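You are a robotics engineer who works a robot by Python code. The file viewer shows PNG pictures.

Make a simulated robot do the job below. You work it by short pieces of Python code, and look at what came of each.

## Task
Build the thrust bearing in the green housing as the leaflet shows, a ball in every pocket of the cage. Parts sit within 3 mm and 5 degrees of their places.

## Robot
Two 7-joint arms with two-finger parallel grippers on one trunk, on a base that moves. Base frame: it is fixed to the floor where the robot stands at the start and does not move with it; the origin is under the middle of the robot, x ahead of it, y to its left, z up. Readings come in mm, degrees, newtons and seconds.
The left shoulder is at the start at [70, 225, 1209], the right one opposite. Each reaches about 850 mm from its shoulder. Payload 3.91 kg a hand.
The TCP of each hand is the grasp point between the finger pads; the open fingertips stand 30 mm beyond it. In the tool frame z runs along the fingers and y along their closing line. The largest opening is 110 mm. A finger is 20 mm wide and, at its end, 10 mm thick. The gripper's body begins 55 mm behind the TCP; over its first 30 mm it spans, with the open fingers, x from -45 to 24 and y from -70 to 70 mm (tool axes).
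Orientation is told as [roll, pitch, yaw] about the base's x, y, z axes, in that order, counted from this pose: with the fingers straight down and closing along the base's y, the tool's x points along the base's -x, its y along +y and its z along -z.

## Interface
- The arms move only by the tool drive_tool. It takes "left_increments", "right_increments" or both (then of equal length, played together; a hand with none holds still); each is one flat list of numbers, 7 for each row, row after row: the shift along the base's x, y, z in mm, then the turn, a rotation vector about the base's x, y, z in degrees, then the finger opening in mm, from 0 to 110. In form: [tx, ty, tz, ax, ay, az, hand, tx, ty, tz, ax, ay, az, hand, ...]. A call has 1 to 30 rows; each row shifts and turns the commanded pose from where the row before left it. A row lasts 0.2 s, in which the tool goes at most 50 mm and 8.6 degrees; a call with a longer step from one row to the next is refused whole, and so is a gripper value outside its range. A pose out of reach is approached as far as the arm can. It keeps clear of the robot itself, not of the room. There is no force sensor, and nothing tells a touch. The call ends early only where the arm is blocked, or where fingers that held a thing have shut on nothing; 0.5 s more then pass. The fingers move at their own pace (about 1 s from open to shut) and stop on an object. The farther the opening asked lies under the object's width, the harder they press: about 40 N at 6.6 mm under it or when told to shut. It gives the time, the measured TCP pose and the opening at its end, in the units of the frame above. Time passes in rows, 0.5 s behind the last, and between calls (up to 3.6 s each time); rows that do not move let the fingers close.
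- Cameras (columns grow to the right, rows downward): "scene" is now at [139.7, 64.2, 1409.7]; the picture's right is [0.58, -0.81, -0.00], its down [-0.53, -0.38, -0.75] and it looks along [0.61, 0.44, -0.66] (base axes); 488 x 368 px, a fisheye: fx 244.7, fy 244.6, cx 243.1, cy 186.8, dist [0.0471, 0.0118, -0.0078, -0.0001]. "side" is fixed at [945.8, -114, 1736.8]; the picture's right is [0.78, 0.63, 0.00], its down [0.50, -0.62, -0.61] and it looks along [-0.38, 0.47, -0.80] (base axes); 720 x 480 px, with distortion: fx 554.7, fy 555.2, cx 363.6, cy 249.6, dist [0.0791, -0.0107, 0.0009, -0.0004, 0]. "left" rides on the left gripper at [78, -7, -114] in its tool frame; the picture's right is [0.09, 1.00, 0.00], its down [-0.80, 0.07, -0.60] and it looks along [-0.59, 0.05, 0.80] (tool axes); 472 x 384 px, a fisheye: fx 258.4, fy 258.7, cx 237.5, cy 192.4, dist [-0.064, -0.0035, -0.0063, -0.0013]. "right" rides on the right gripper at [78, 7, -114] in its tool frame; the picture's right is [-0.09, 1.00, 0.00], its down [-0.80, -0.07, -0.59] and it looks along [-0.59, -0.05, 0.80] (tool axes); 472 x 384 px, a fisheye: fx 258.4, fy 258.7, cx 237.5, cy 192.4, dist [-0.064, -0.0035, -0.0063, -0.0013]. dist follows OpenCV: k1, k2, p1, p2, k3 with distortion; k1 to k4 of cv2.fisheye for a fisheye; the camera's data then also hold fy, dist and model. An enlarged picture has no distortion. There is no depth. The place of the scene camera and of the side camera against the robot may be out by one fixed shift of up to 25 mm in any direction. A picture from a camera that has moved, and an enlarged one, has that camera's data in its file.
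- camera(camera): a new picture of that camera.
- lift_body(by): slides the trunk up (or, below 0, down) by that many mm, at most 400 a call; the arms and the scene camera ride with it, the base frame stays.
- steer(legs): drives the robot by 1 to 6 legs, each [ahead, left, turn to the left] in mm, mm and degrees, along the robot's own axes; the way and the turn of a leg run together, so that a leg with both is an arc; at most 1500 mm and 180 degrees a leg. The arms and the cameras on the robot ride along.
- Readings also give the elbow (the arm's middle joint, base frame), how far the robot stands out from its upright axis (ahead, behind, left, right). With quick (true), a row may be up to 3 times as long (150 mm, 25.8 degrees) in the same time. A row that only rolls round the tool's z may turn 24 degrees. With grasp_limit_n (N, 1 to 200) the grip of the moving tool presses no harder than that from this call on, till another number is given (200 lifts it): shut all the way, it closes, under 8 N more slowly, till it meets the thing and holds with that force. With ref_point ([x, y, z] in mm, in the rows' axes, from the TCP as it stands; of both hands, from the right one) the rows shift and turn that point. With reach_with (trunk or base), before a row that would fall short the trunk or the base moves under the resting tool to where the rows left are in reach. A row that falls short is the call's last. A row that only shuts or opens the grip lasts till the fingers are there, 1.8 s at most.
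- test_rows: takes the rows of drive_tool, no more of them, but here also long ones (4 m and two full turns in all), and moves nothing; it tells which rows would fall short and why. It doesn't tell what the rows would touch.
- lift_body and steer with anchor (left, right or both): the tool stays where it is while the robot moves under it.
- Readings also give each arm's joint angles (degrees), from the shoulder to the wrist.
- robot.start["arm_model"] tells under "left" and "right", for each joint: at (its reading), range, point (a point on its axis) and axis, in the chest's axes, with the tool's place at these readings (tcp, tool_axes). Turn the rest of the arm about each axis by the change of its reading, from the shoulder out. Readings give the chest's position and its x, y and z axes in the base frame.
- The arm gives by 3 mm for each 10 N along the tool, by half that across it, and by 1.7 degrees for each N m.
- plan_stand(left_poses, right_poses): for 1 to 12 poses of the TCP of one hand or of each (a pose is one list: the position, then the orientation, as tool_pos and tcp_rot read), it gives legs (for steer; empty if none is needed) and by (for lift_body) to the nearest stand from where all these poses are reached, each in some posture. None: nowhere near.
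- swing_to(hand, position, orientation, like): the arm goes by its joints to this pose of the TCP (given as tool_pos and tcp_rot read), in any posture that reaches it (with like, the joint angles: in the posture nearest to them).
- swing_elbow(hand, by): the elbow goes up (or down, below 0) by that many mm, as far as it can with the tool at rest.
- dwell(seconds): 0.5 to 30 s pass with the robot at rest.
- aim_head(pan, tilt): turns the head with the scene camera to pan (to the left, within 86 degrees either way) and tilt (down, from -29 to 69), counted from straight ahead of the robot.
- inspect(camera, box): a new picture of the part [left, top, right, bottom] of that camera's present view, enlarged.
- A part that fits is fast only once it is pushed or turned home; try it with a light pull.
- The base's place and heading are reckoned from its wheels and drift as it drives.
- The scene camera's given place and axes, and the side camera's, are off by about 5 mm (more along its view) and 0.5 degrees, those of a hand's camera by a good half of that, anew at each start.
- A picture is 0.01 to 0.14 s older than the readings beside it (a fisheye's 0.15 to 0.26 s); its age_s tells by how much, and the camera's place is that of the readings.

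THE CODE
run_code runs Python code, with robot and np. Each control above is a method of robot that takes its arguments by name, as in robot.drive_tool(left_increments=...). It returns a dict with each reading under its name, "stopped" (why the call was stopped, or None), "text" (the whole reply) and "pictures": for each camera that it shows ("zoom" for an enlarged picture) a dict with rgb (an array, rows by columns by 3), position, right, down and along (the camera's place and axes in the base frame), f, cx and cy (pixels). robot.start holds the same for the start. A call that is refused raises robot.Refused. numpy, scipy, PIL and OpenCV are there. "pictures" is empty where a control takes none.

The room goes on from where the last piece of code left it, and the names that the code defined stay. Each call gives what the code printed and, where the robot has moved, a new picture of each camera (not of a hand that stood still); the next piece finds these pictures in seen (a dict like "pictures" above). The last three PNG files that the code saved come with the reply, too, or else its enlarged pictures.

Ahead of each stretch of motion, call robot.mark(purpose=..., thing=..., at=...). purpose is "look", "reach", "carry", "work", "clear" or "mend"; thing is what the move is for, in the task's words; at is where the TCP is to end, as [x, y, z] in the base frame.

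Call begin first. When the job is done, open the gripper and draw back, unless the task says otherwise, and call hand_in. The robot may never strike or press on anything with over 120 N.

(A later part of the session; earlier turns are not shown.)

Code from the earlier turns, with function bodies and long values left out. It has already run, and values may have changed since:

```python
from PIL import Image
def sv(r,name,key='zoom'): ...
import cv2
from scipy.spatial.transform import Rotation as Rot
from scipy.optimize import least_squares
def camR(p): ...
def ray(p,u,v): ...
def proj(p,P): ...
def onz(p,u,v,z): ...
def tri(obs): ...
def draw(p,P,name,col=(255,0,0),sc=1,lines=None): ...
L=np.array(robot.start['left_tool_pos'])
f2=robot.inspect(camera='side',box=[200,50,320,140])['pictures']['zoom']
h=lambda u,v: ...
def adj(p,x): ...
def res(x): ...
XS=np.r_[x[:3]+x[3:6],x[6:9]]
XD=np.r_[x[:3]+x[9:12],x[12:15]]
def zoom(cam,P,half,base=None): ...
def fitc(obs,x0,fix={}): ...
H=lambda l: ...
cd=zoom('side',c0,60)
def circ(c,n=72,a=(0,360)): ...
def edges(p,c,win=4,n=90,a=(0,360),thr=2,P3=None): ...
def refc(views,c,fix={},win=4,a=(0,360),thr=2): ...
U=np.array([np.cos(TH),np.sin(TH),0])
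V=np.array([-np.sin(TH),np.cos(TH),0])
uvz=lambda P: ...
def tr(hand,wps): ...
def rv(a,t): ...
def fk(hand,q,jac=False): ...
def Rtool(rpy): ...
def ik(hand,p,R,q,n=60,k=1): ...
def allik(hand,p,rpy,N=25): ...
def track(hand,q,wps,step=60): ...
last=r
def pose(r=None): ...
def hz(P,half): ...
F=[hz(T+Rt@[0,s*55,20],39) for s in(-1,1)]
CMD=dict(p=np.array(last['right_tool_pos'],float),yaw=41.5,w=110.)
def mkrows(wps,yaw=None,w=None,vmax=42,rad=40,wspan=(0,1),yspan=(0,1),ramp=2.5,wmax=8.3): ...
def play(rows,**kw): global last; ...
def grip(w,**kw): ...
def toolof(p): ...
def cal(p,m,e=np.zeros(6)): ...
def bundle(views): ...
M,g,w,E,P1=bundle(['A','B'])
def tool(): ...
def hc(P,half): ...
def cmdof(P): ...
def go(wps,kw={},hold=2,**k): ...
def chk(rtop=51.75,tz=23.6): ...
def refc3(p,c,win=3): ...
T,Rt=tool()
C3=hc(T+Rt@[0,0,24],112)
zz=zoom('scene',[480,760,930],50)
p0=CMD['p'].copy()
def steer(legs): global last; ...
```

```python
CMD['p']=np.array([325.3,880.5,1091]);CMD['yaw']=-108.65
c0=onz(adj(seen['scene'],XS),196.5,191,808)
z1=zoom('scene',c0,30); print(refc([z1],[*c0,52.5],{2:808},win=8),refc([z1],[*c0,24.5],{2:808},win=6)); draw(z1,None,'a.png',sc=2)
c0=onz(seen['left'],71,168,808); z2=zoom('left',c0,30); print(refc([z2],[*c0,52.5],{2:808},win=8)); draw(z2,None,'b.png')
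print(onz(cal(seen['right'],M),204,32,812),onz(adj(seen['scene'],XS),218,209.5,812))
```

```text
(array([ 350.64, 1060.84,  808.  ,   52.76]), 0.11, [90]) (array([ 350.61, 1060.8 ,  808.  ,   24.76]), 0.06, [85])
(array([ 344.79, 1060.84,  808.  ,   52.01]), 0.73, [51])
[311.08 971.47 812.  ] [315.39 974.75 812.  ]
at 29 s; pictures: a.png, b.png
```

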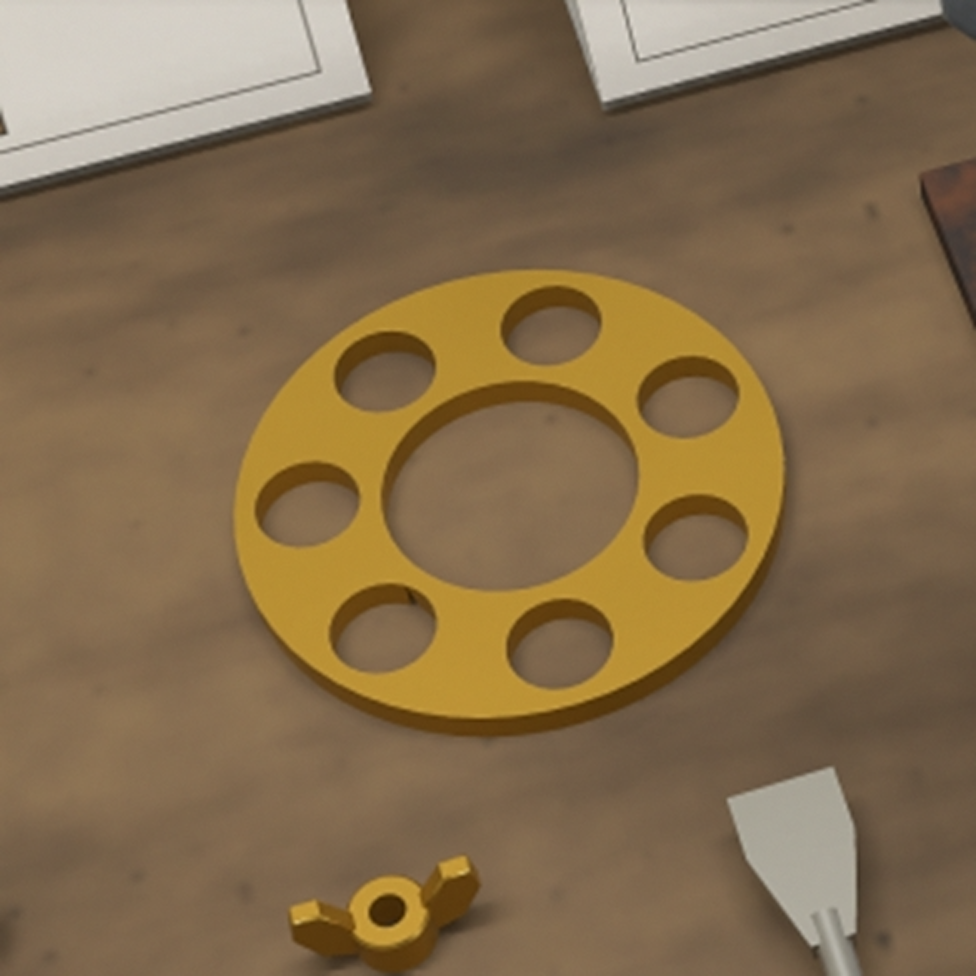

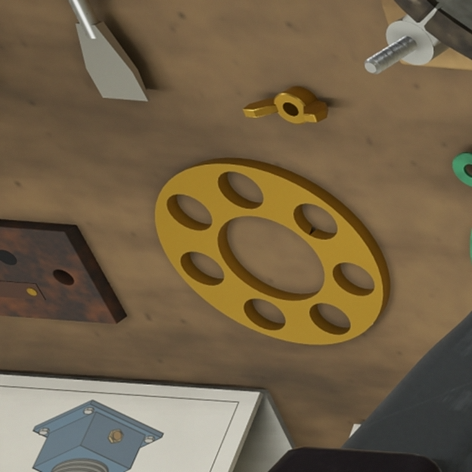

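```python
robot.mark(purpose='reach',thing='cage',at=[346,1060,834])
go([[346,1059.5,940],[346,1059.5,854]],vmax=42,rad=60,ramp=3.5,hold=3)
T,Rt=tool()
C3=hc([346,1059.5,808],100); ci=refc([C3],[346,1059.5,808,24.7],{3:24.7},win=14); co=refc([C3],[*ci[0][:3],52.7],{3:52.7},win=5);print(T,ci,co,Rt.T@(co[0][:3]-T)); draw(C3,np.r_[circ(co[0]),circ(ci[0])],'a.png',sc=2)
```

```text
14 rows t 32.6 stopped None pos [345.2, 1058.8, 854.7] cmd [ 346.  1059.5  854. ] rot [0.0, -0.2, -108.6] -108.6 w 109.8 q [98.0, -0.1, -127.8, 61.5, -59.1, 24.3, -54.2] chest [-99.8, 705.6, 1210.0]
[ 346.09 1059.03  854.12] (array([ 348.83, 1060.46,  807.36,   24.7 ]), 0.03, [86]) (array([ 348.8 , 1060.51,  807.55,   52.7 ]), 0.04, [82]) [ 2.46  2.12 46.56]
at 33 s; pictures: scene, right, side, a.png
```

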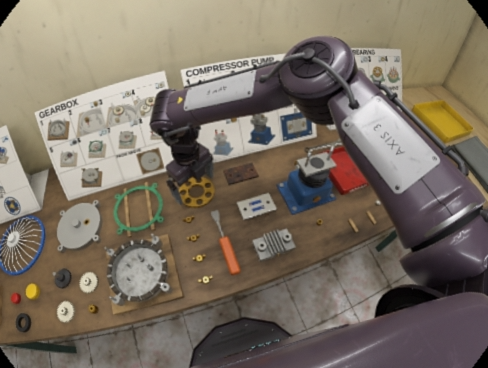

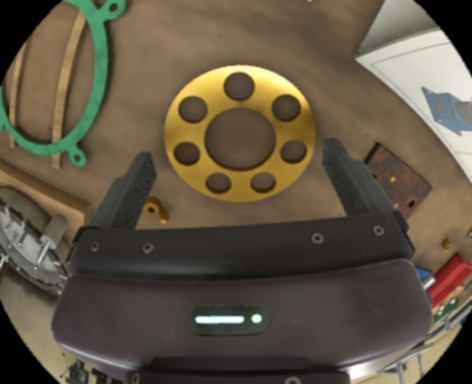

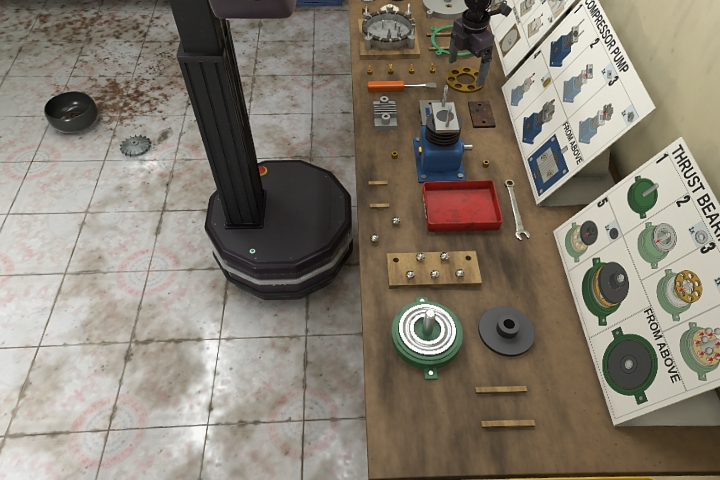

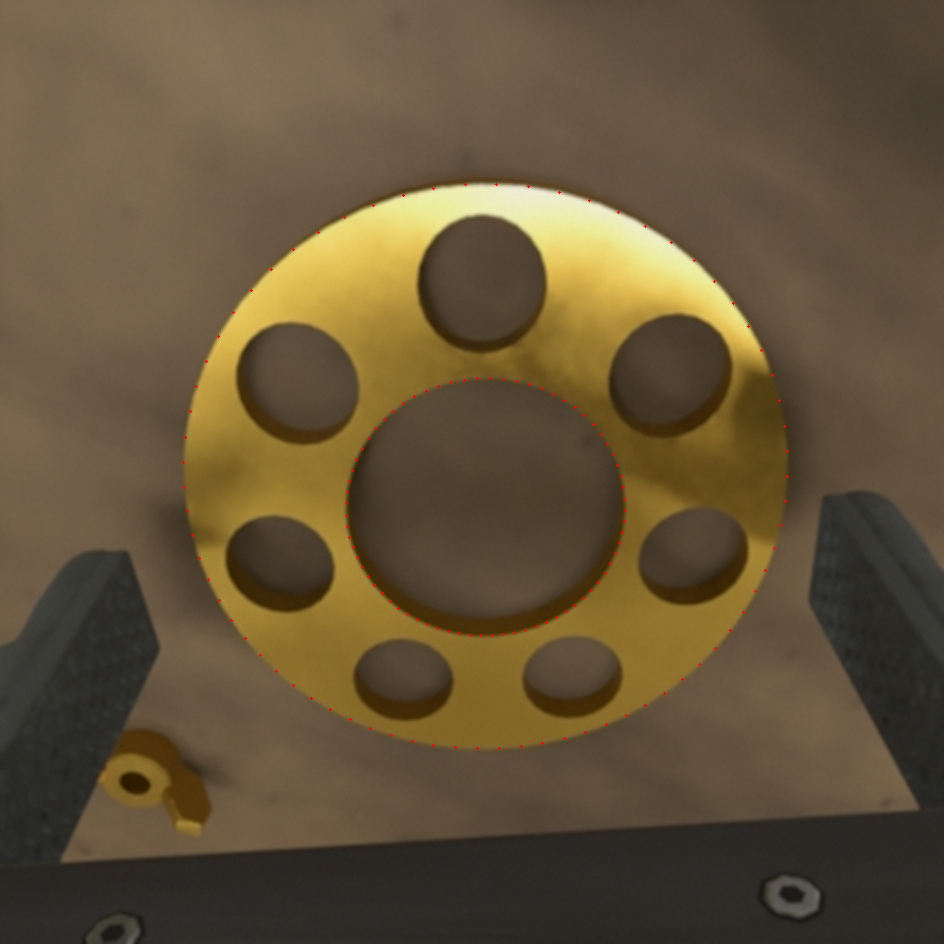

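```python
b=fitc([(C3,H([(487,617.5),(430,606),(545,604)]))],ci[0],{0:ci[0][0],1:ci[0][1],3:24.7});th=ci[0][2]-b[0][2];print('thick',th)
d=co[0][:3]-T
go([CMD['p']+[d[0],d[1],-9],CMD['p']+[d[0],d[1],-(46.6-30)-(min(th,7)-1)]],vmax=7,rad=4)
T,Rt=tool()
C3=hc([348.8,1060.5,807.5],104); co=refc([C3],[348.8,1060.5,807.5,52.7],{3:52.7},win=8);print(T,co,Rt.T@(co[0][:3]-T)); draw(C3,circ(co[0]),'a.png',sc=2)
```

```text
thick 6.7312765364215466
8 rows t 34.3 stopped None pos [348.0, 1058.4, 831.4] cmd [ 348.71 1060.98  831.67] rot [0.0, -0.2, -108.6] -108.6 w 109.8 q [93.8, -0.5, -126.3, 57.6, -60.0, 21.8, -57.1] chest [-99.8, 705.6, 1209.6]
[ 347.57 1059.72  830.42] (array([ 346.71, 1060.95,  806.1 ,   52.7 ]), 0.03, [83]) [ 0.93 -1.2  24.32]
at 34 s; pictures: scene, right, side, a.png
```

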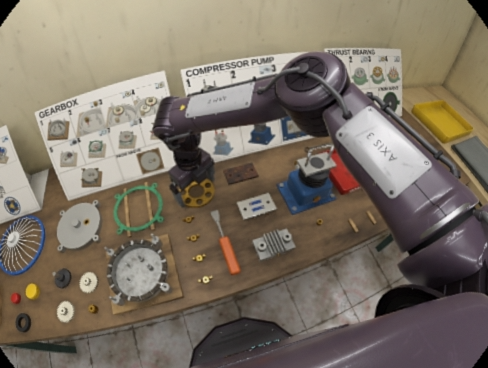

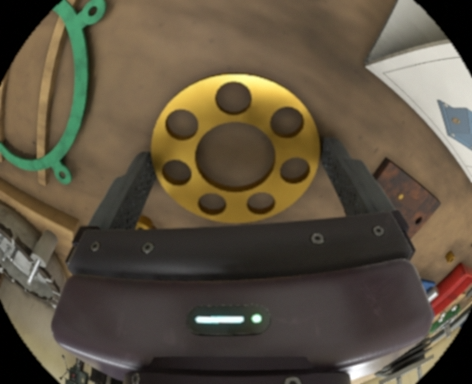

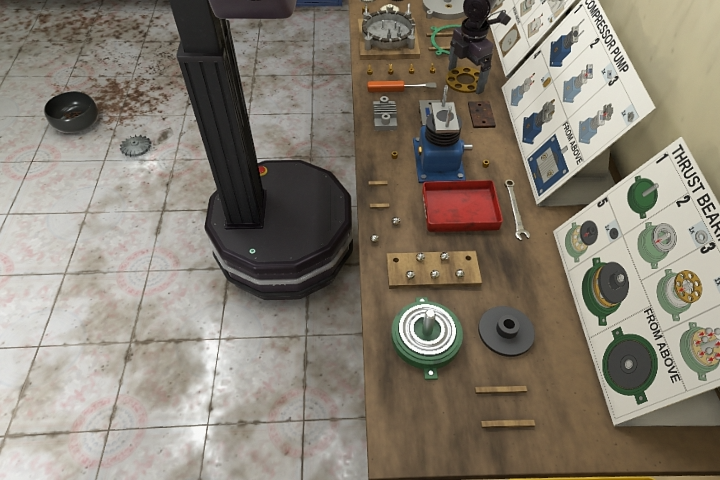

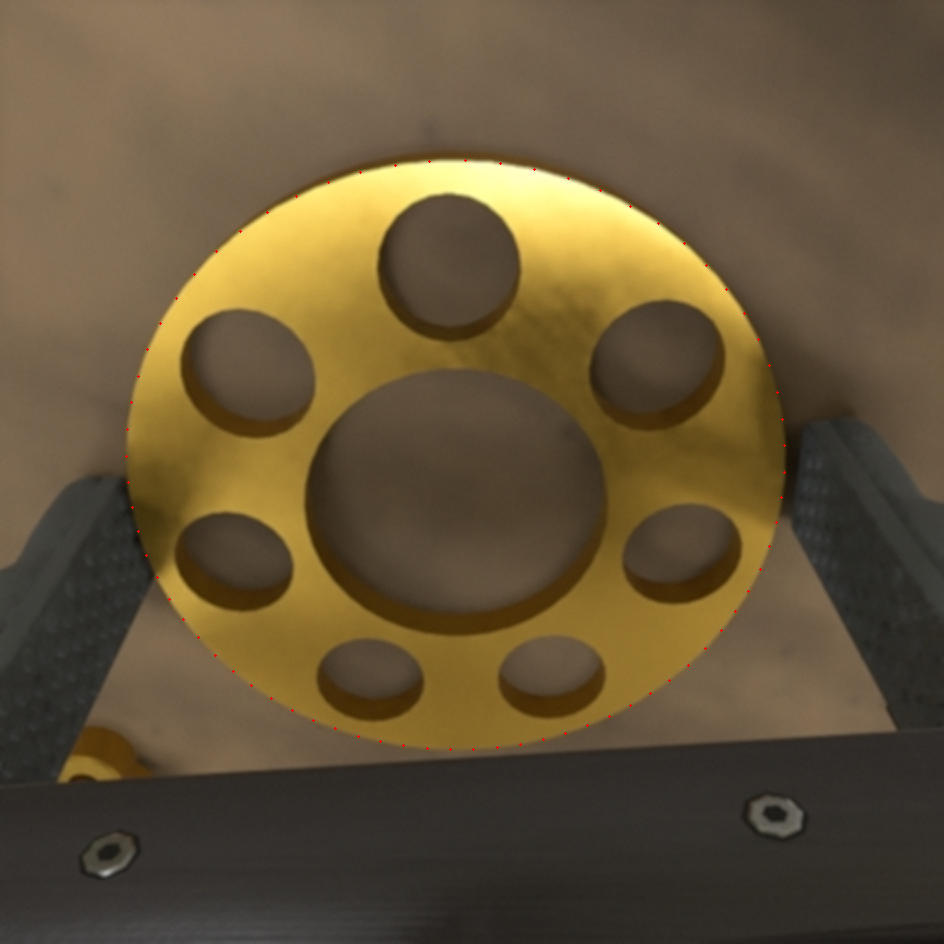

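```python
play([[0,0,0,0,0,0,95]]*2)
assert last['right_width']>100
robot.mark(purpose='carry',thing='cage',at=[716,365,863])
p0=CMD['p'].copy()
go([[p0[0],p0[1],930],U*800+V*440+[0,0,1075]],vmax=40,rad=60,ramp=3.5,hold=0)
T,Rt=tool()
C3=hc(T+Rt@[0,0,24],104); co=refc([C3],[*(T+Rt@[.9,0,24.3]),52.7],{3:52.7},win=8);print(T,co,Rt.T@(co[0][:3]-T),refc3(C3,co[0])); draw(C3,circ(co[0]),'a.png',sc=1)
```

```text
2 rows t 35.3 stopped None pos [347.5, 1058.9, 831.7] cmd [ 348.71 1060.98  831.67] rot [0.0, -0.2, -108.6] -108.6 w 104.1 q [93.8, -0.7, -126.3, 57.4, -60.1, 22.0, -57.1] chest [-99.9, 705.6, 1209.6]
12 rows t 38.2 stopped None pos [311.0, 856.1, 1075.1] cmd [ 310.61  858.56 1075.  ] rot [0.0, -0.3, -108.7] -108.6 w 104.1 q [138.9, 37.9, -121.7, 118.9, -73.2, 33.0, -44.7] chest [-99.4, 703.8, 1208.9]
[ 310.8   856.47 1074.75] (array([ 310.98,  857.12, 1050.06,   52.7 ]), 0.07, [72]) [ 0.78 -0.07 24.69] (array([ 310.98,  857.13, 1050.15]), array([-0.08, -0.09]))
at 38 s; pictures: scene, right, side, a.png
```

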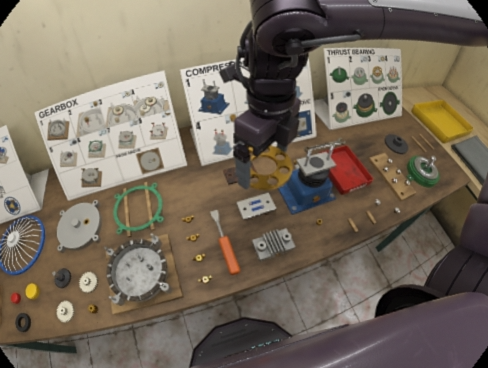

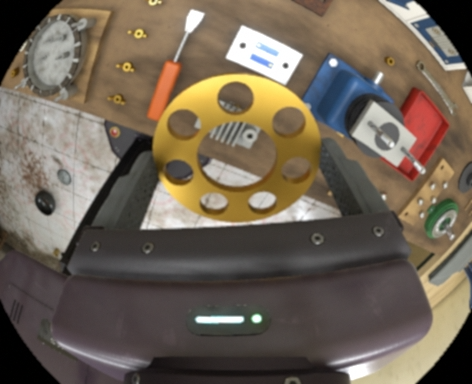

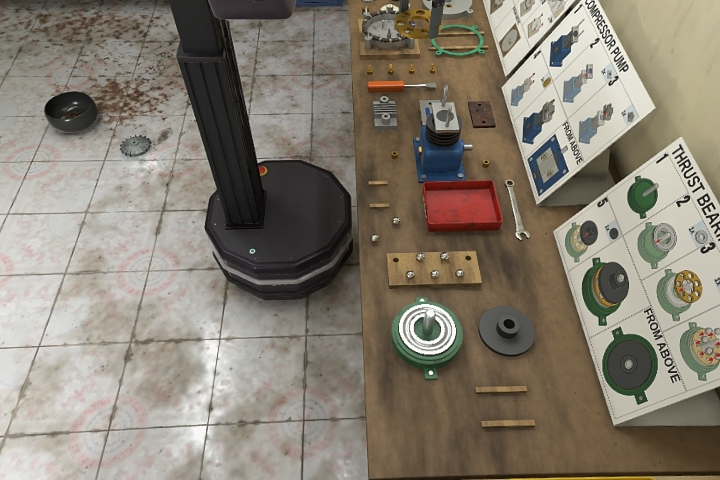

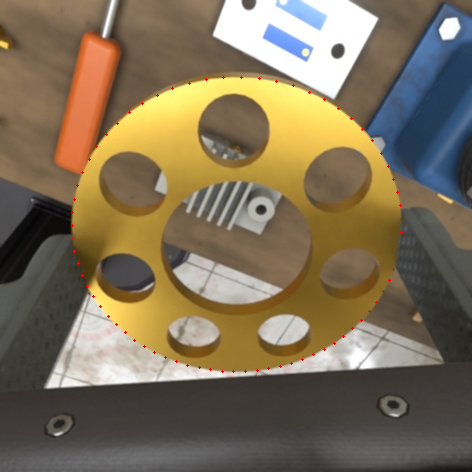

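```python
O_=U*1223+V*43+[0,0,1068];ex=-V;ey=U*(1080-1223)+np.array([0,0,805-1068]);ey/=np.linalg.norm(ey)
def rect(p,x0,x1,y0,y1,s=7):
    X,Y=np.meshgrid(np.arange(x0,x1,1/s),np.arange(y0,y1,1/s));P=O_+X.reshape(-1,1)*ex+Y.reshape(-1,1)*ey
    uv=proj(p,P).reshape(*X.shape,2).astype(np.float32);return cv2.remap(p['rgb'],uv[...,0],uv[...,1],cv2.INTER_CUBIC)
p=zoom('side',O_+270*ex+100*ey,60)
Image.fromarray(rect(p,200,330,40,170)).save('a.png')
import os;print(sorted(os.listdir('.'))[:14])
```

```text
['.link', '.mark', '.new', '.shown', 'a.png', 'b.png', 'c.png', 'now.json', 'pics', 'printed.txt']
at 38 s; pictures: a.png
```

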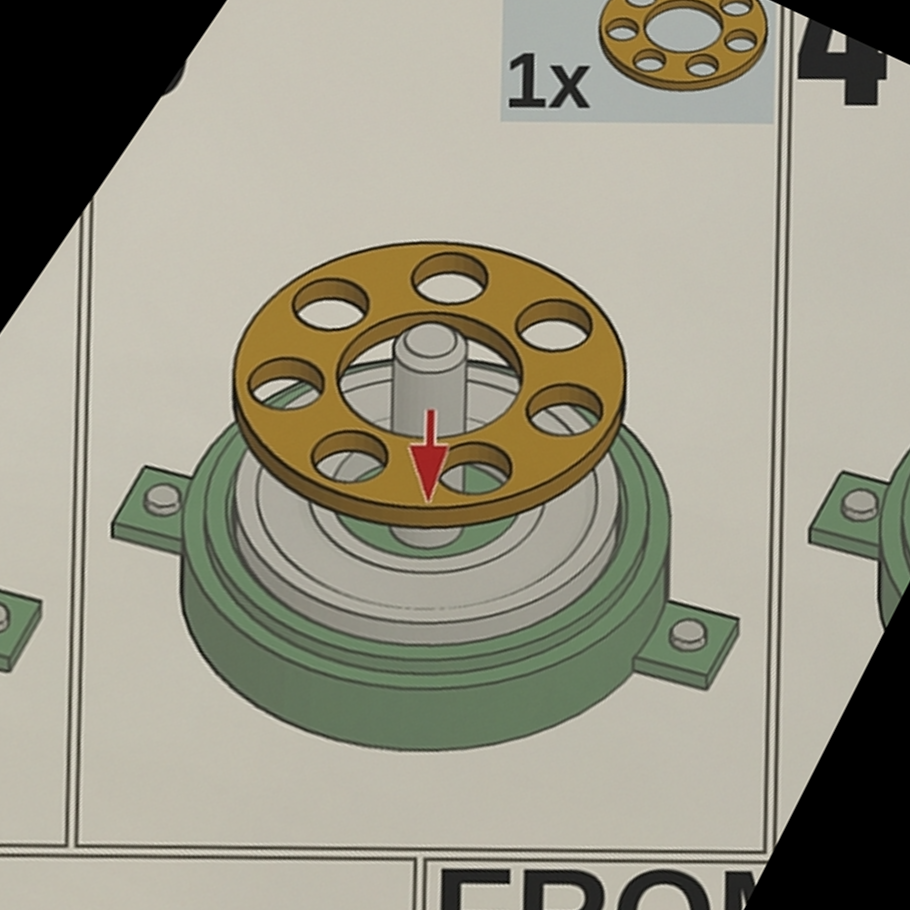

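```python
steer([[0,-595,0]])
CMD['p']=(np.array(last['right_tool_pos'])+tool()[0])/2;CMD['yaw']=last['right_tcp_rot'][2]
q=cal(robot.camera(camera='right')['pictures']['right'],M)
C4=hc([716,365,840],60);draw(C4,np.r_[circ([716.5,364.6,883.3,10],24),circ([716.5,364.6,822.3,65.5])],'a.png',sc=2)
z1=zoom('scene',[718,365,840],45);draw(z1,np.r_[circ([716.5,364.6,883.3,10],24),circ([716.5,364.6,822.3,65.5])],'b.png',sc=2)
```

```text
time: 41.8
left_tool_pos: [292.5, 773.4, 1157.2]
left_tcp_rot: [-0.1, 0.1, 41.4]
left_width: 109.8
left_joint angles: [10.5, 131.6, 7.6, 119.5, -83.6, 44.9, 121.1]
left_elbow: [30.4, 632.3, 1411.1]
right_tool_pos: [699.3, 417.1, 1075.8]
right_tcp_rot: [0.1, -0.3, -108.7]
right_width: 104.1
right_joint angles: [138.9, 37.9, -121.7, 118.9, -73.2, 33.0, -44.6]
right_elbow: [727.3, 125.5, 1388.0]
trunk travel left (down, up): [-704.0, 236.0]
robot x, y, heading: [290.1, 258.5, 41.5]
stands out: [510.0, 265.0, 530.0, 469.0]
chest position: [287.5, 264.9, 1209.1]
chest axes: [[0.7493, 0.6622, -0.0032], [-0.6622, 0.7493, -0.0017], [0.0013, 0.0033, 1.0]]
head pan, tilt: [-20.0, 54.1] {'p': array([ 707.18,  414.63, 1075.  ]), 'yaw': np.float64(-108.75), 'w': np.float64(95.0)}
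at 42 s; pictures: scene, right, left, side, a.png, b.png
```

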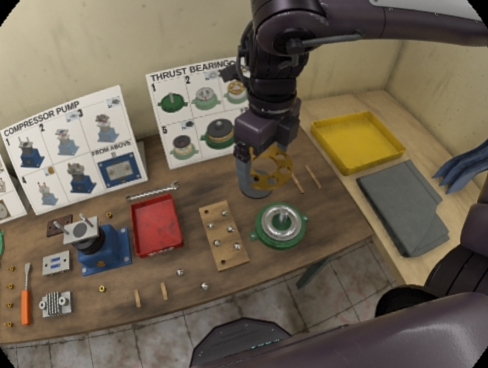

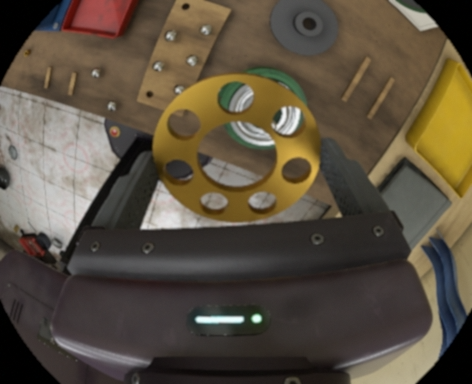

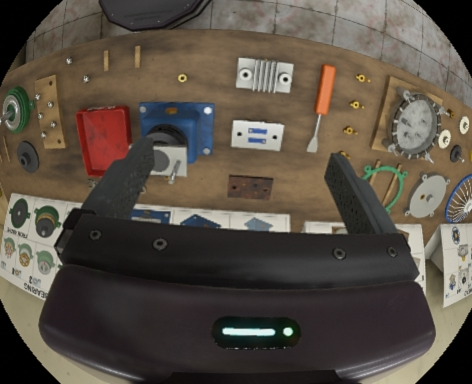

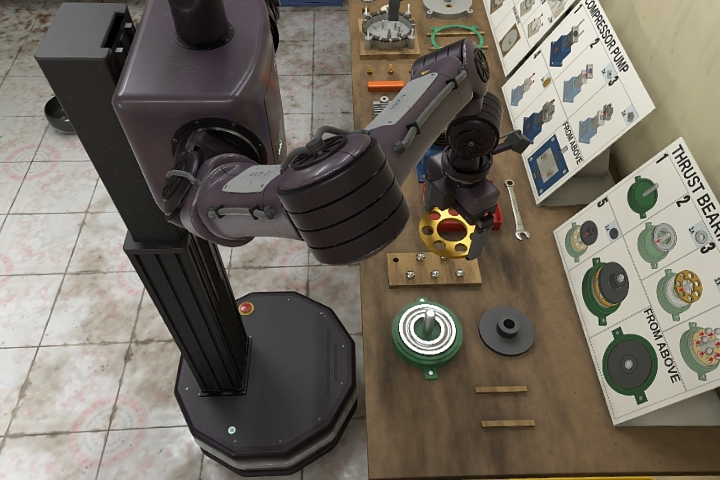

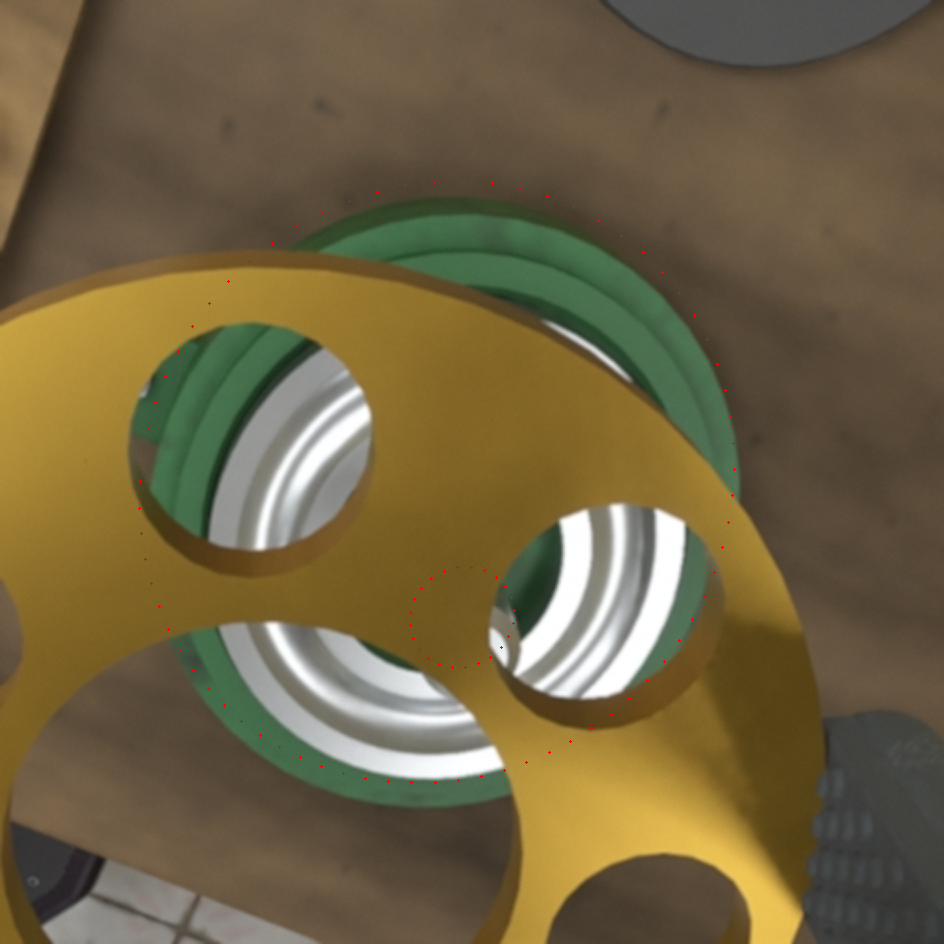

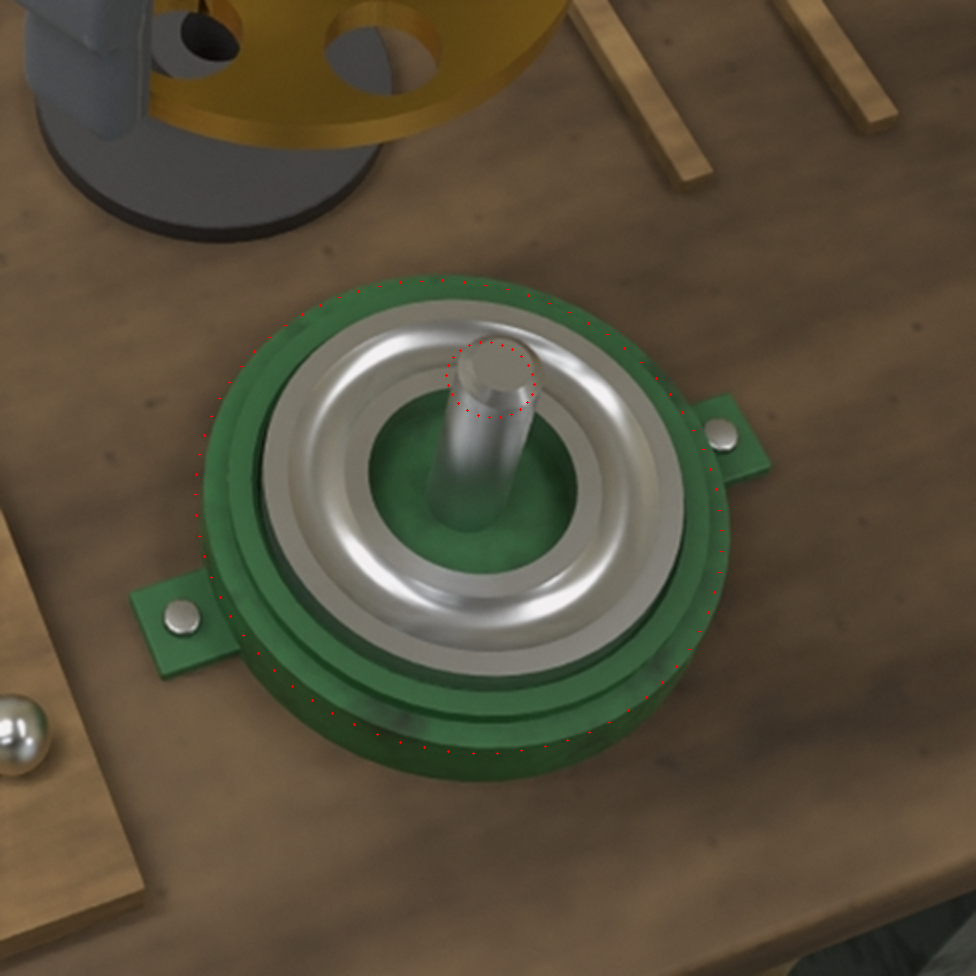

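```python
robot.mark(purpose='carry',thing='cage',at=[716,360,864])
go([[715.5,359,965],[715.5,359,876]],yaw=-122.1,yspan=(0,.6),vmax=34,rad=40,ramp=3.5,hold=3)
T,Rt=tool()
C3=hc(T+Rt@[0,0,28],112); co=refc([C3],[*(T+Rt@[.8,0,24.7]),52.7],{3:52.7},win=5);print(T,co,Rt.T@(co[0][:3]-T))
draw(C3,np.r_[circ(co[0]),circ([715.5,359.5,883.3,10],24),circ([715.5,359.5,822.3,65.3])],'a.png',sc=2)
```

```text
13 rows t 45.1 stopped None pos [715.6, 358.9, 875.6] cmd [715.5 359.  876. ] rot [0.1, -0.4, -122.0] -122.1 w 104.1 q [108.2, 49.6, -126.3, 121.0, -65.3, -0.9, -39.0] chest [288.4, 264.1, 1208.7]
[716.24 358.99 875.89] (array([716.78, 359.47, 851.54,  52.7 ]), 0.13, [71]) [ 0.85  0.12 24.35]
at 45 s; pictures: scene, right, side, a.png
```

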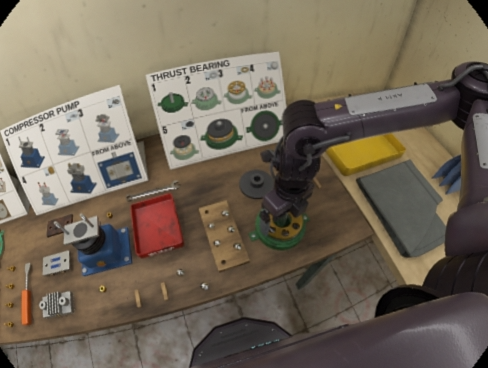

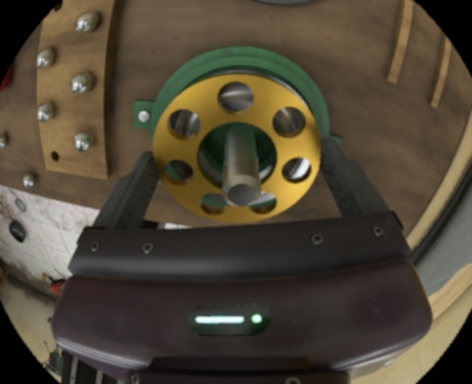

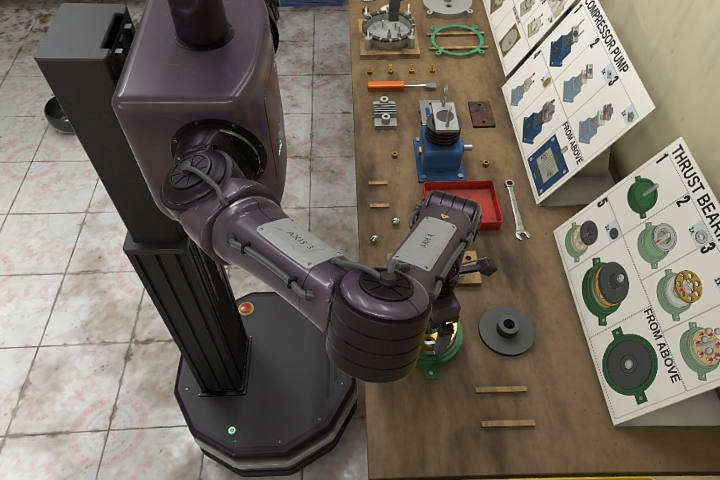

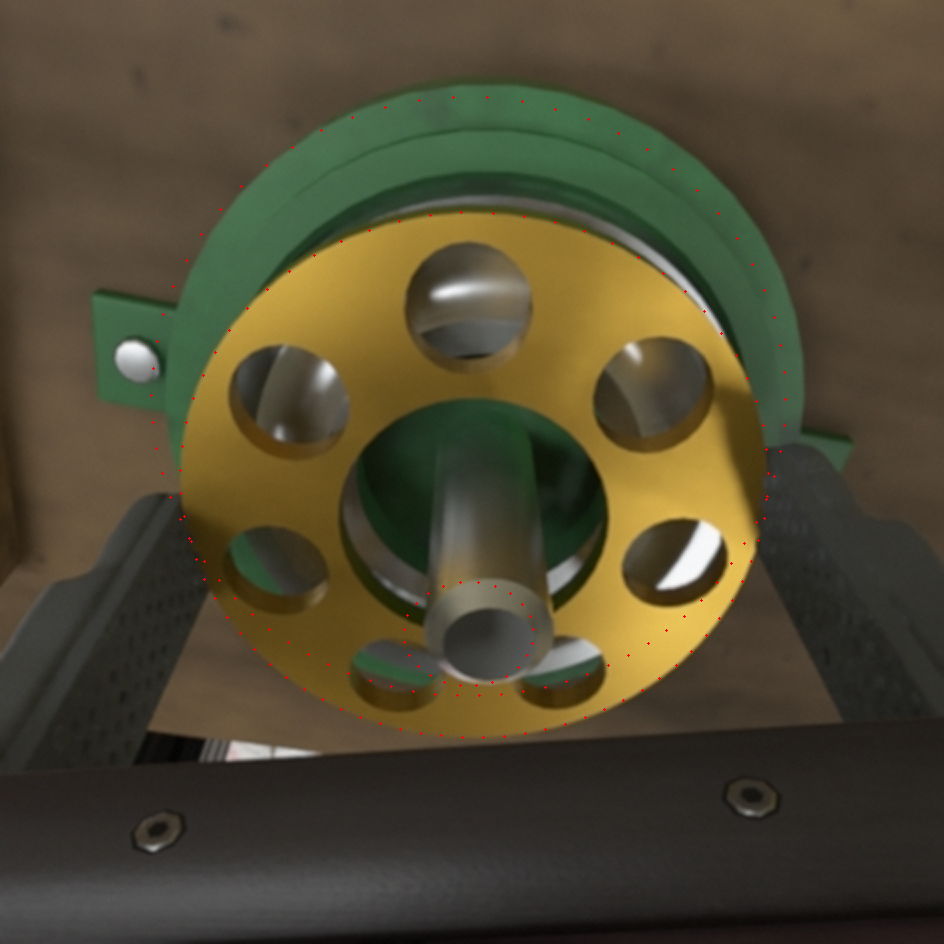

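```python
C5=hc([719,359.5,884],39)
for z in (821.5,822.5,823.5):
    print(z,refc([C3],[719,360,z,65.3],{2:z},win=4,a=(-30,150)),refc([C3],[718.6,359.3,z+10,51.75],{2:z+10,3:51.75},win=2,a=(0,85)),refc([C5],[719,359.5,z+61,10],{2:z+61},win=9),refc([C5],[719,359.5,z+64,7],{2:z+64},win=9),sep='\n  ')
ci=refc([C3],[*co[0][:3],24.7],{2:co[0][2]},win=2);print(ci)
def pockets(p,c,a0):
    out=[]
    for k in range(7):
        a=np.radians(a0+k*360/7)
        try: f=refc([p],[c[0]+38.7*np.cos(a),c[1]+38.7*np.sin(a),c[2],10],{2:c[2]},win=3)
        except Exception as e: continue
        d=f[0][:2]-c[:2];print(k,f,round(np.linalg.norm(d),2),round((np.degrees(np.arctan2(d[1],d[0]))-k*360/7+180)%360-180,2));out.append(f[0])
    return out
pockets(C3,co[0],54.3);
```

```text
821.5
  (array([718.78, 358.52, 821.5 ,  65.76]), 0.05, [80])
  (array([718.39, 358.83, 831.5 ,  51.75]), 0.18, [29])
  (array([718.96, 359.22, 882.5 ,  10.24]), 0.16, [26])
  (array([717.86, 357.41, 885.5 ,   7.07]), 0.02, [87])
822.5
  (array([719.08, 358.92, 822.5 ,  65.34]), 0.06, [81])
  (array([718.38, 358.95, 832.5 ,  51.75]), 0.18, [33])
  (array([719.07, 359.26, 883.5 ,  10.19]), 0.18, [33])
  (array([718.31, 358.04, 886.5 ,   7.  ]), 0.02, [87])
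823.5
  (array([719.36, 359.31, 823.5 ,  64.93]), 0.05, [80])
  (array([718.62, 358.17, 833.5 ,  51.75]), 0.03, [39])
  (array([718.74, 358.68, 884.5 ,   9.93]), 0.03, [72])
  (array([718.75, 358.67, 887.5 ,   6.93]), 0.02, [86])
(array([716.62, 359.63, 851.54,  24.62]), 0.03, [69])
0 (array([739.36, 390.91, 851.54,  10.  ]), 0.05, [86]) 38.71 54.32
1 (array([706.34, 396.88, 851.54,   9.96]), 0.04, [79]) 38.84 54.16
2 (array([681.08, 374.71, 851.54,   9.96]), 0.07, [82]) 38.82 54.03
3 (array([682.67, 341.17, 851.54,   9.97]), 0.05, [61]) 38.7 53.92
4 (array([709.85, 321.48, 851.54,   9.92]), 0.1, [63]) 38.61 53.94
5 (array([742.17, 330.44, 851.54,   9.87]), 0.02, [77]) 38.56 54.03
6 (array([755.32, 361.41, 851.54,   9.96]), 0.04, [87]) 38.59 54.32
at 45 s; pictures: 191_zoom.png
```

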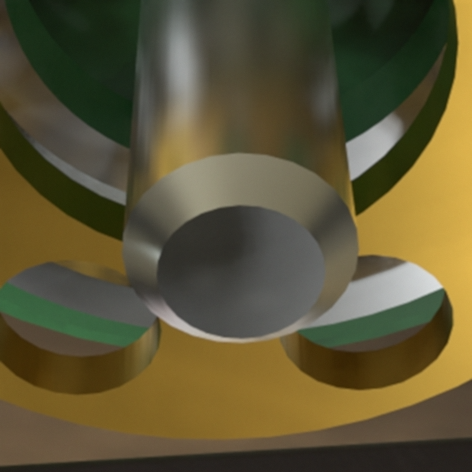

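```python
play([[1.9,-1.45,-4,0,0,0,95],[0,0,-5.5,0,0,0,95]]+[[0,0,0,0,0,0,95]]*2)
def chk2():
    T,Rt=tool()
    C3=hc(T+Rt@[0,0,28],114); co=refc([C3],[*(T+Rt@[.8,0,24.6]),52.7],{3:52.7},win=4);ci=refc([C3],[*co[0][:3],24.63],{3:24.63},win=2);print(T,co,ci,Rt.T@(co[0][:3]-T))
    b=refc([C3],[718.9,358.7,822.5,65.3],{3:65.3},win=5);print('body',b,'cage-body',ci[0]-b[0])
    draw(C3,np.r_[circ(co[0]),circ(b[0])],'a.png',sc=2);return C3,ci[0],b[0]
C3,ci,b=chk2()
```

```text
4 rows t 46.1 stopped None pos [718.9, 357.2, 866.2] cmd [717.4  357.55 866.5 ] rot [0.1, -0.4, -122.0] -122.1 w 104.1 q [104.3, 50.8, -123.5, 119.8, -66.5, -2.8, -40.7] chest [289.3, 263.3, 1207.8]
[717.33 357.2  865.28] (array([717.72, 357.8 , 840.92,  52.7 ]), 0.07, [71]) (array([717.65, 357.83, 840.76,  24.63]), 0.03, [72]) [ 0.84 -0.03 24.36]
body (array([717.55, 358.45, 821.91,  65.3 ]), 0.1, [51]) cage-body [  0.09  -0.62  18.86 -40.67]
at 46 s; pictures: scene, right, side, a.png
```

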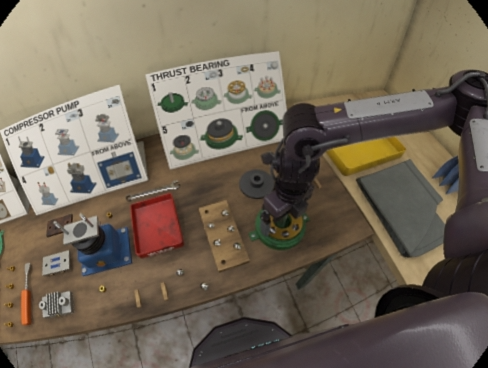

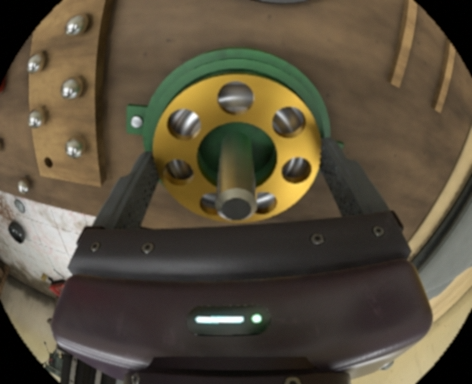

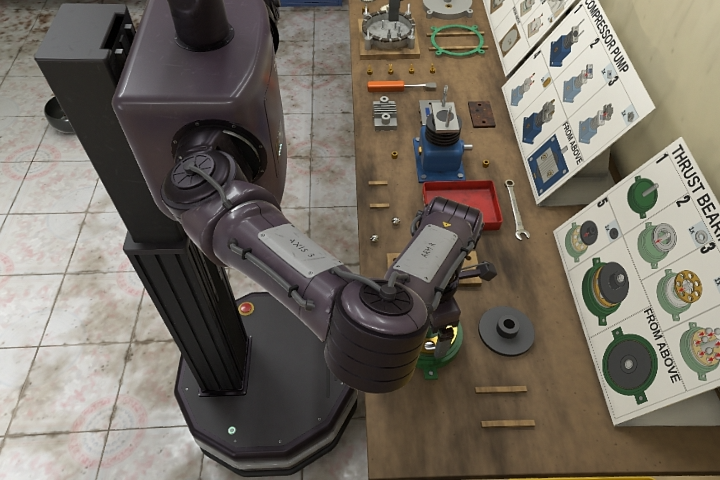

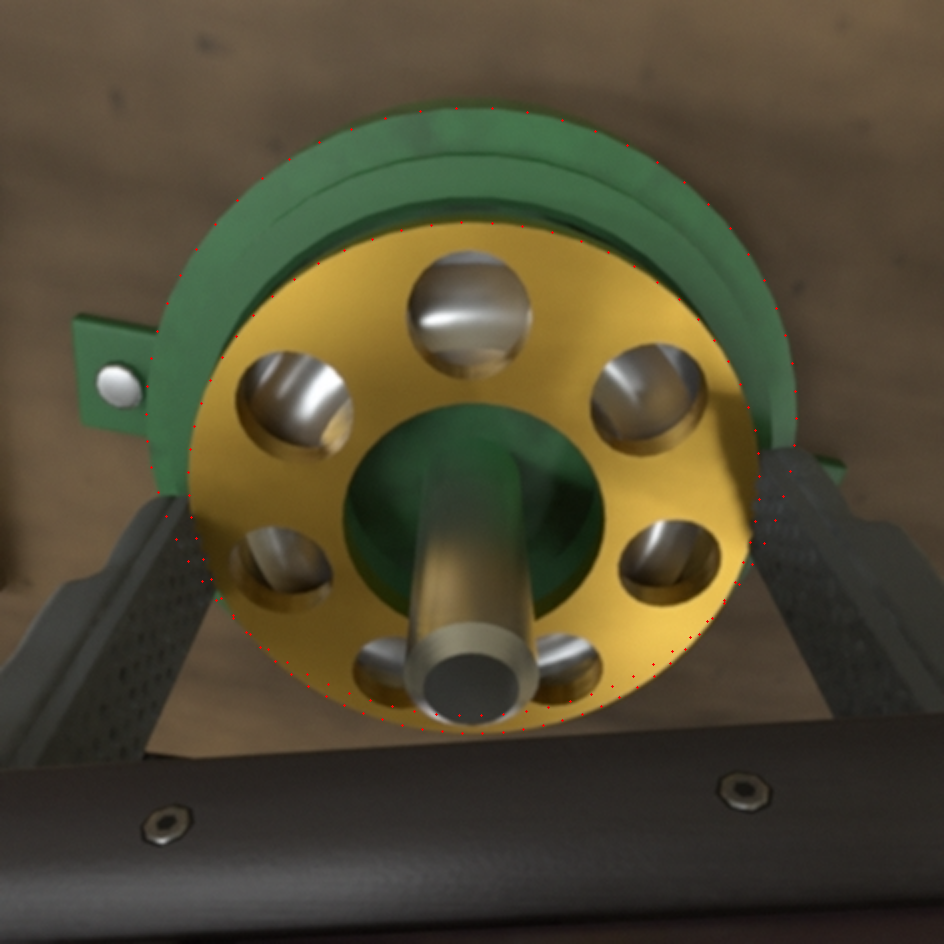

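```python
play([[-.3,0,-2.2,0,0,0,95],[0,0,0,0,0,0,95]])
robot.mark(purpose='clear',thing='cage',at=[718,358,930])
play([[0,0,0,0,0,0,110]]*3)
C3,ci,b=chk2()
C6=hc([630,475,821],80); draw(C6,[P1[k]+[4,-5.5,0] for k in P1],'b.png',sc=2)
```

```text
2 rows t 46.6 stopped None pos [717.5, 356.6, 865.4] cmd [717.1  357.55 864.3 ] rot [0.1, -0.4, -122.0] -122.1 w 104.1 q [104.1, 50.7, -123.5, 119.7, -66.3, -2.9, -40.7] chest [289.4, 263.2, 1207.8]
3 rows t 47.8 stopped None pos [718.2, 357.4, 863.3] cmd [717.1  357.55 864.3 ] rot [0.1, -0.5, -122.0] -122.1 w 110.0 q [104.1, 50.7, -123.5, 119.6, -66.3, -2.9, -40.8] chest [289.2, 263.2, 1207.8]
[717.89 357.24 862.81] (array([718.27, 358.28, 839.07,  52.7 ]), 0.06, [72]) (array([718.22, 358.25, 838.87,  24.63]), 0.04, [71]) [ 1.3  -0.21 23.73]
body (array([718.92, 358.26, 821.67,  65.3 ]), 0.06, [47]) cage-body [ -0.7   -0.01  17.2  -40.67]
at 48 s; pictures: scene, right, side, a.png, b.png
```

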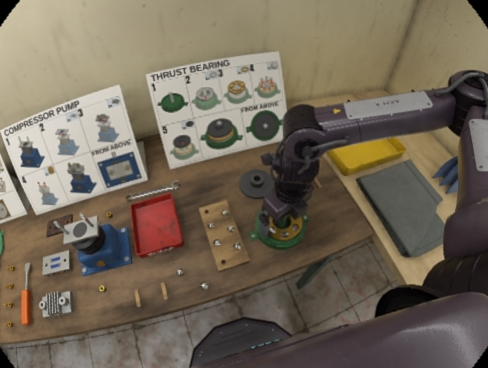

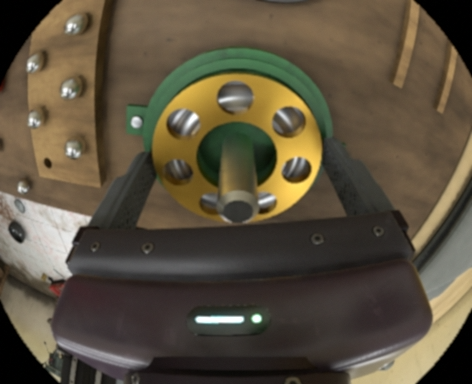

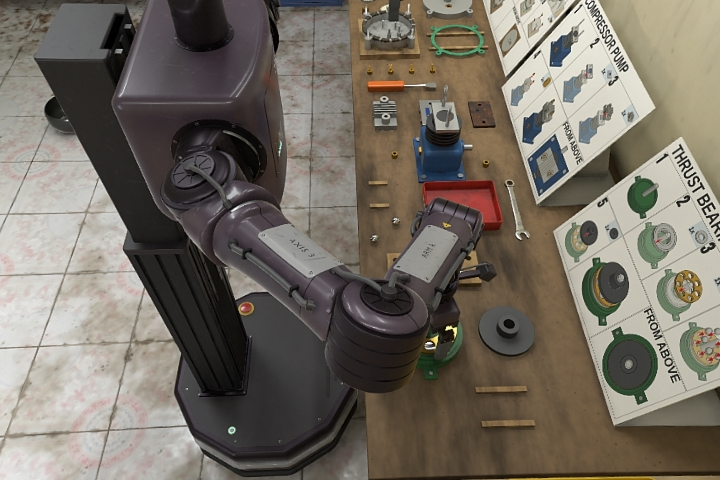

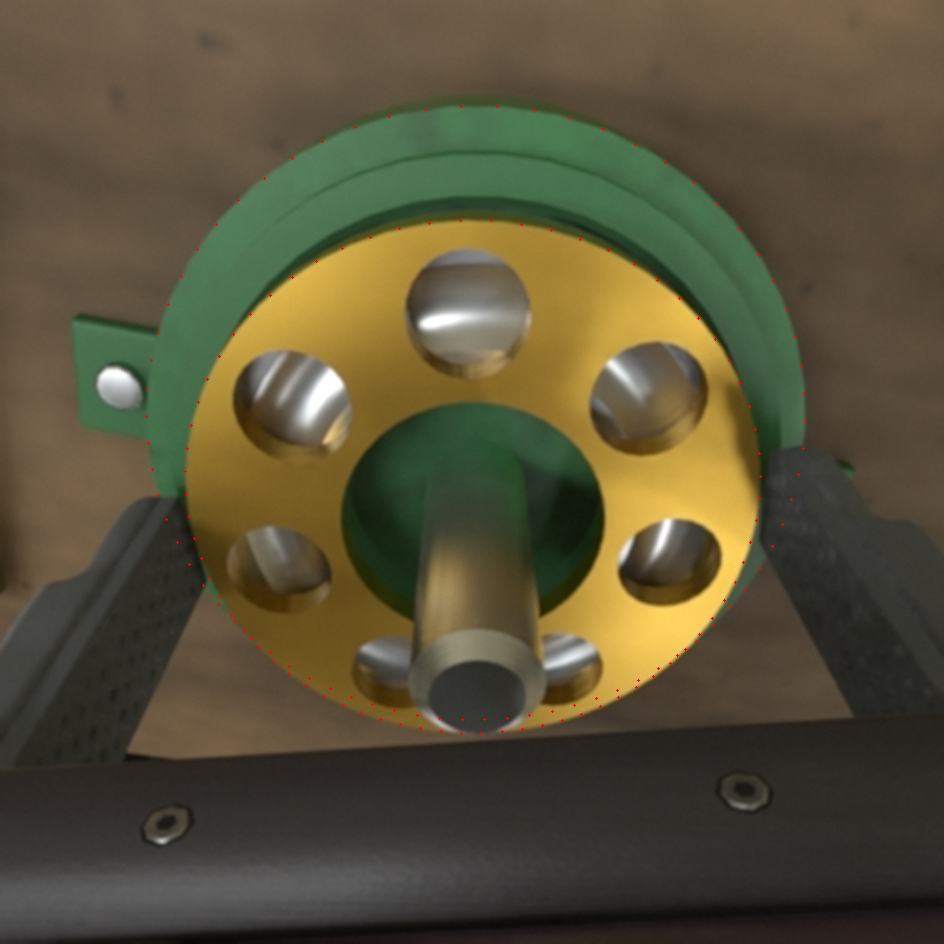

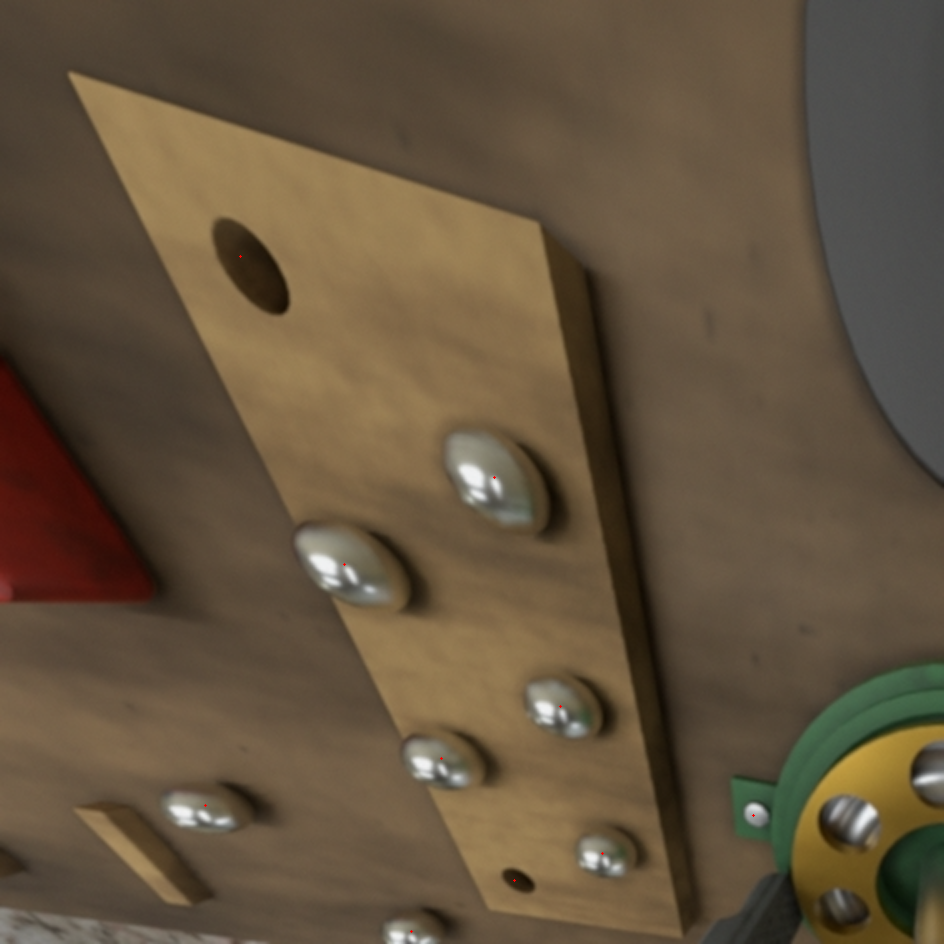

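```python
q=cal(F[1],M);T,R=q['tool']
for uv in [(1373,238),(1432,230),(1500,225),(1550,250),(1680,432),(1815,455),(1880,520)]:
    o,d=ray(q,*h(uv[0]-944,uv[1]));o=R.T@(o-T);d=R.T@d;print((o+d*(9.5-o[0])/d[0]))
q=adj(f2,XD)
for uv in [(1073,514),(1110,480),(1097,350),(1116,322),(1104,225),(1097,100),(1110,80),(1105,20)]:
    o,d=ray(q,*h(*uv));o=o-L;print('L',(o+d*(9.5-o[0])/d[0]))
HC=np.array([718.2,358.2,839.2]);pk=pockets(C3,np.r_[ci[:3],0],54.1)
```

```text
[ 9.5  55.85 30.2 ]
[ 9.5  59.47 30.66]
[ 9.5  63.47 30.61]
[ 9.5  65.11 26.76]
[ 9.5  64.24  4.65]
[ 9.5  69.69  1.37]
[ 9.5  70.04 -5.16]
L [  9.5   55.48 -29.83]
L [  9.5   64.23 -28.37]
L [ 9.5  64.5  -3.86]
L [ 9.5  69.16 -1.25]
L [ 9.5  68.8  16.63]
L [ 9.5  70.1  37.99]
L [ 9.5  73.2  39.85]
L [ 9.5  73.44 49.99]
0 (array([740.93, 389.65, 838.87,  10.03]), 0.06, [73]) 38.75 54.13
1 (array([707.81, 395.47, 838.87,  10.03]), 0.05, [78]) 38.65 54.19
2 (array([682.47, 373.35, 838.87,  10.05]), 0.1, [84]) 38.81 54.24
3 (array([684.12, 339.73, 838.87,  10.  ]), 0.1, [53]) 38.79 54.22
4 (array([711.52, 320.09, 838.87,   9.95]), 0.07, [54]) 38.74 54.34
5 (array([743.85, 329.2 , 838.87,   9.88]), 0.02, [73]) 38.74 54.28
6 (array([756.95, 360.13, 838.87,   9.96]), 0.05, [87]) 38.78 54.22
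at 48 s; pictures: none, as the robot has not moved
```

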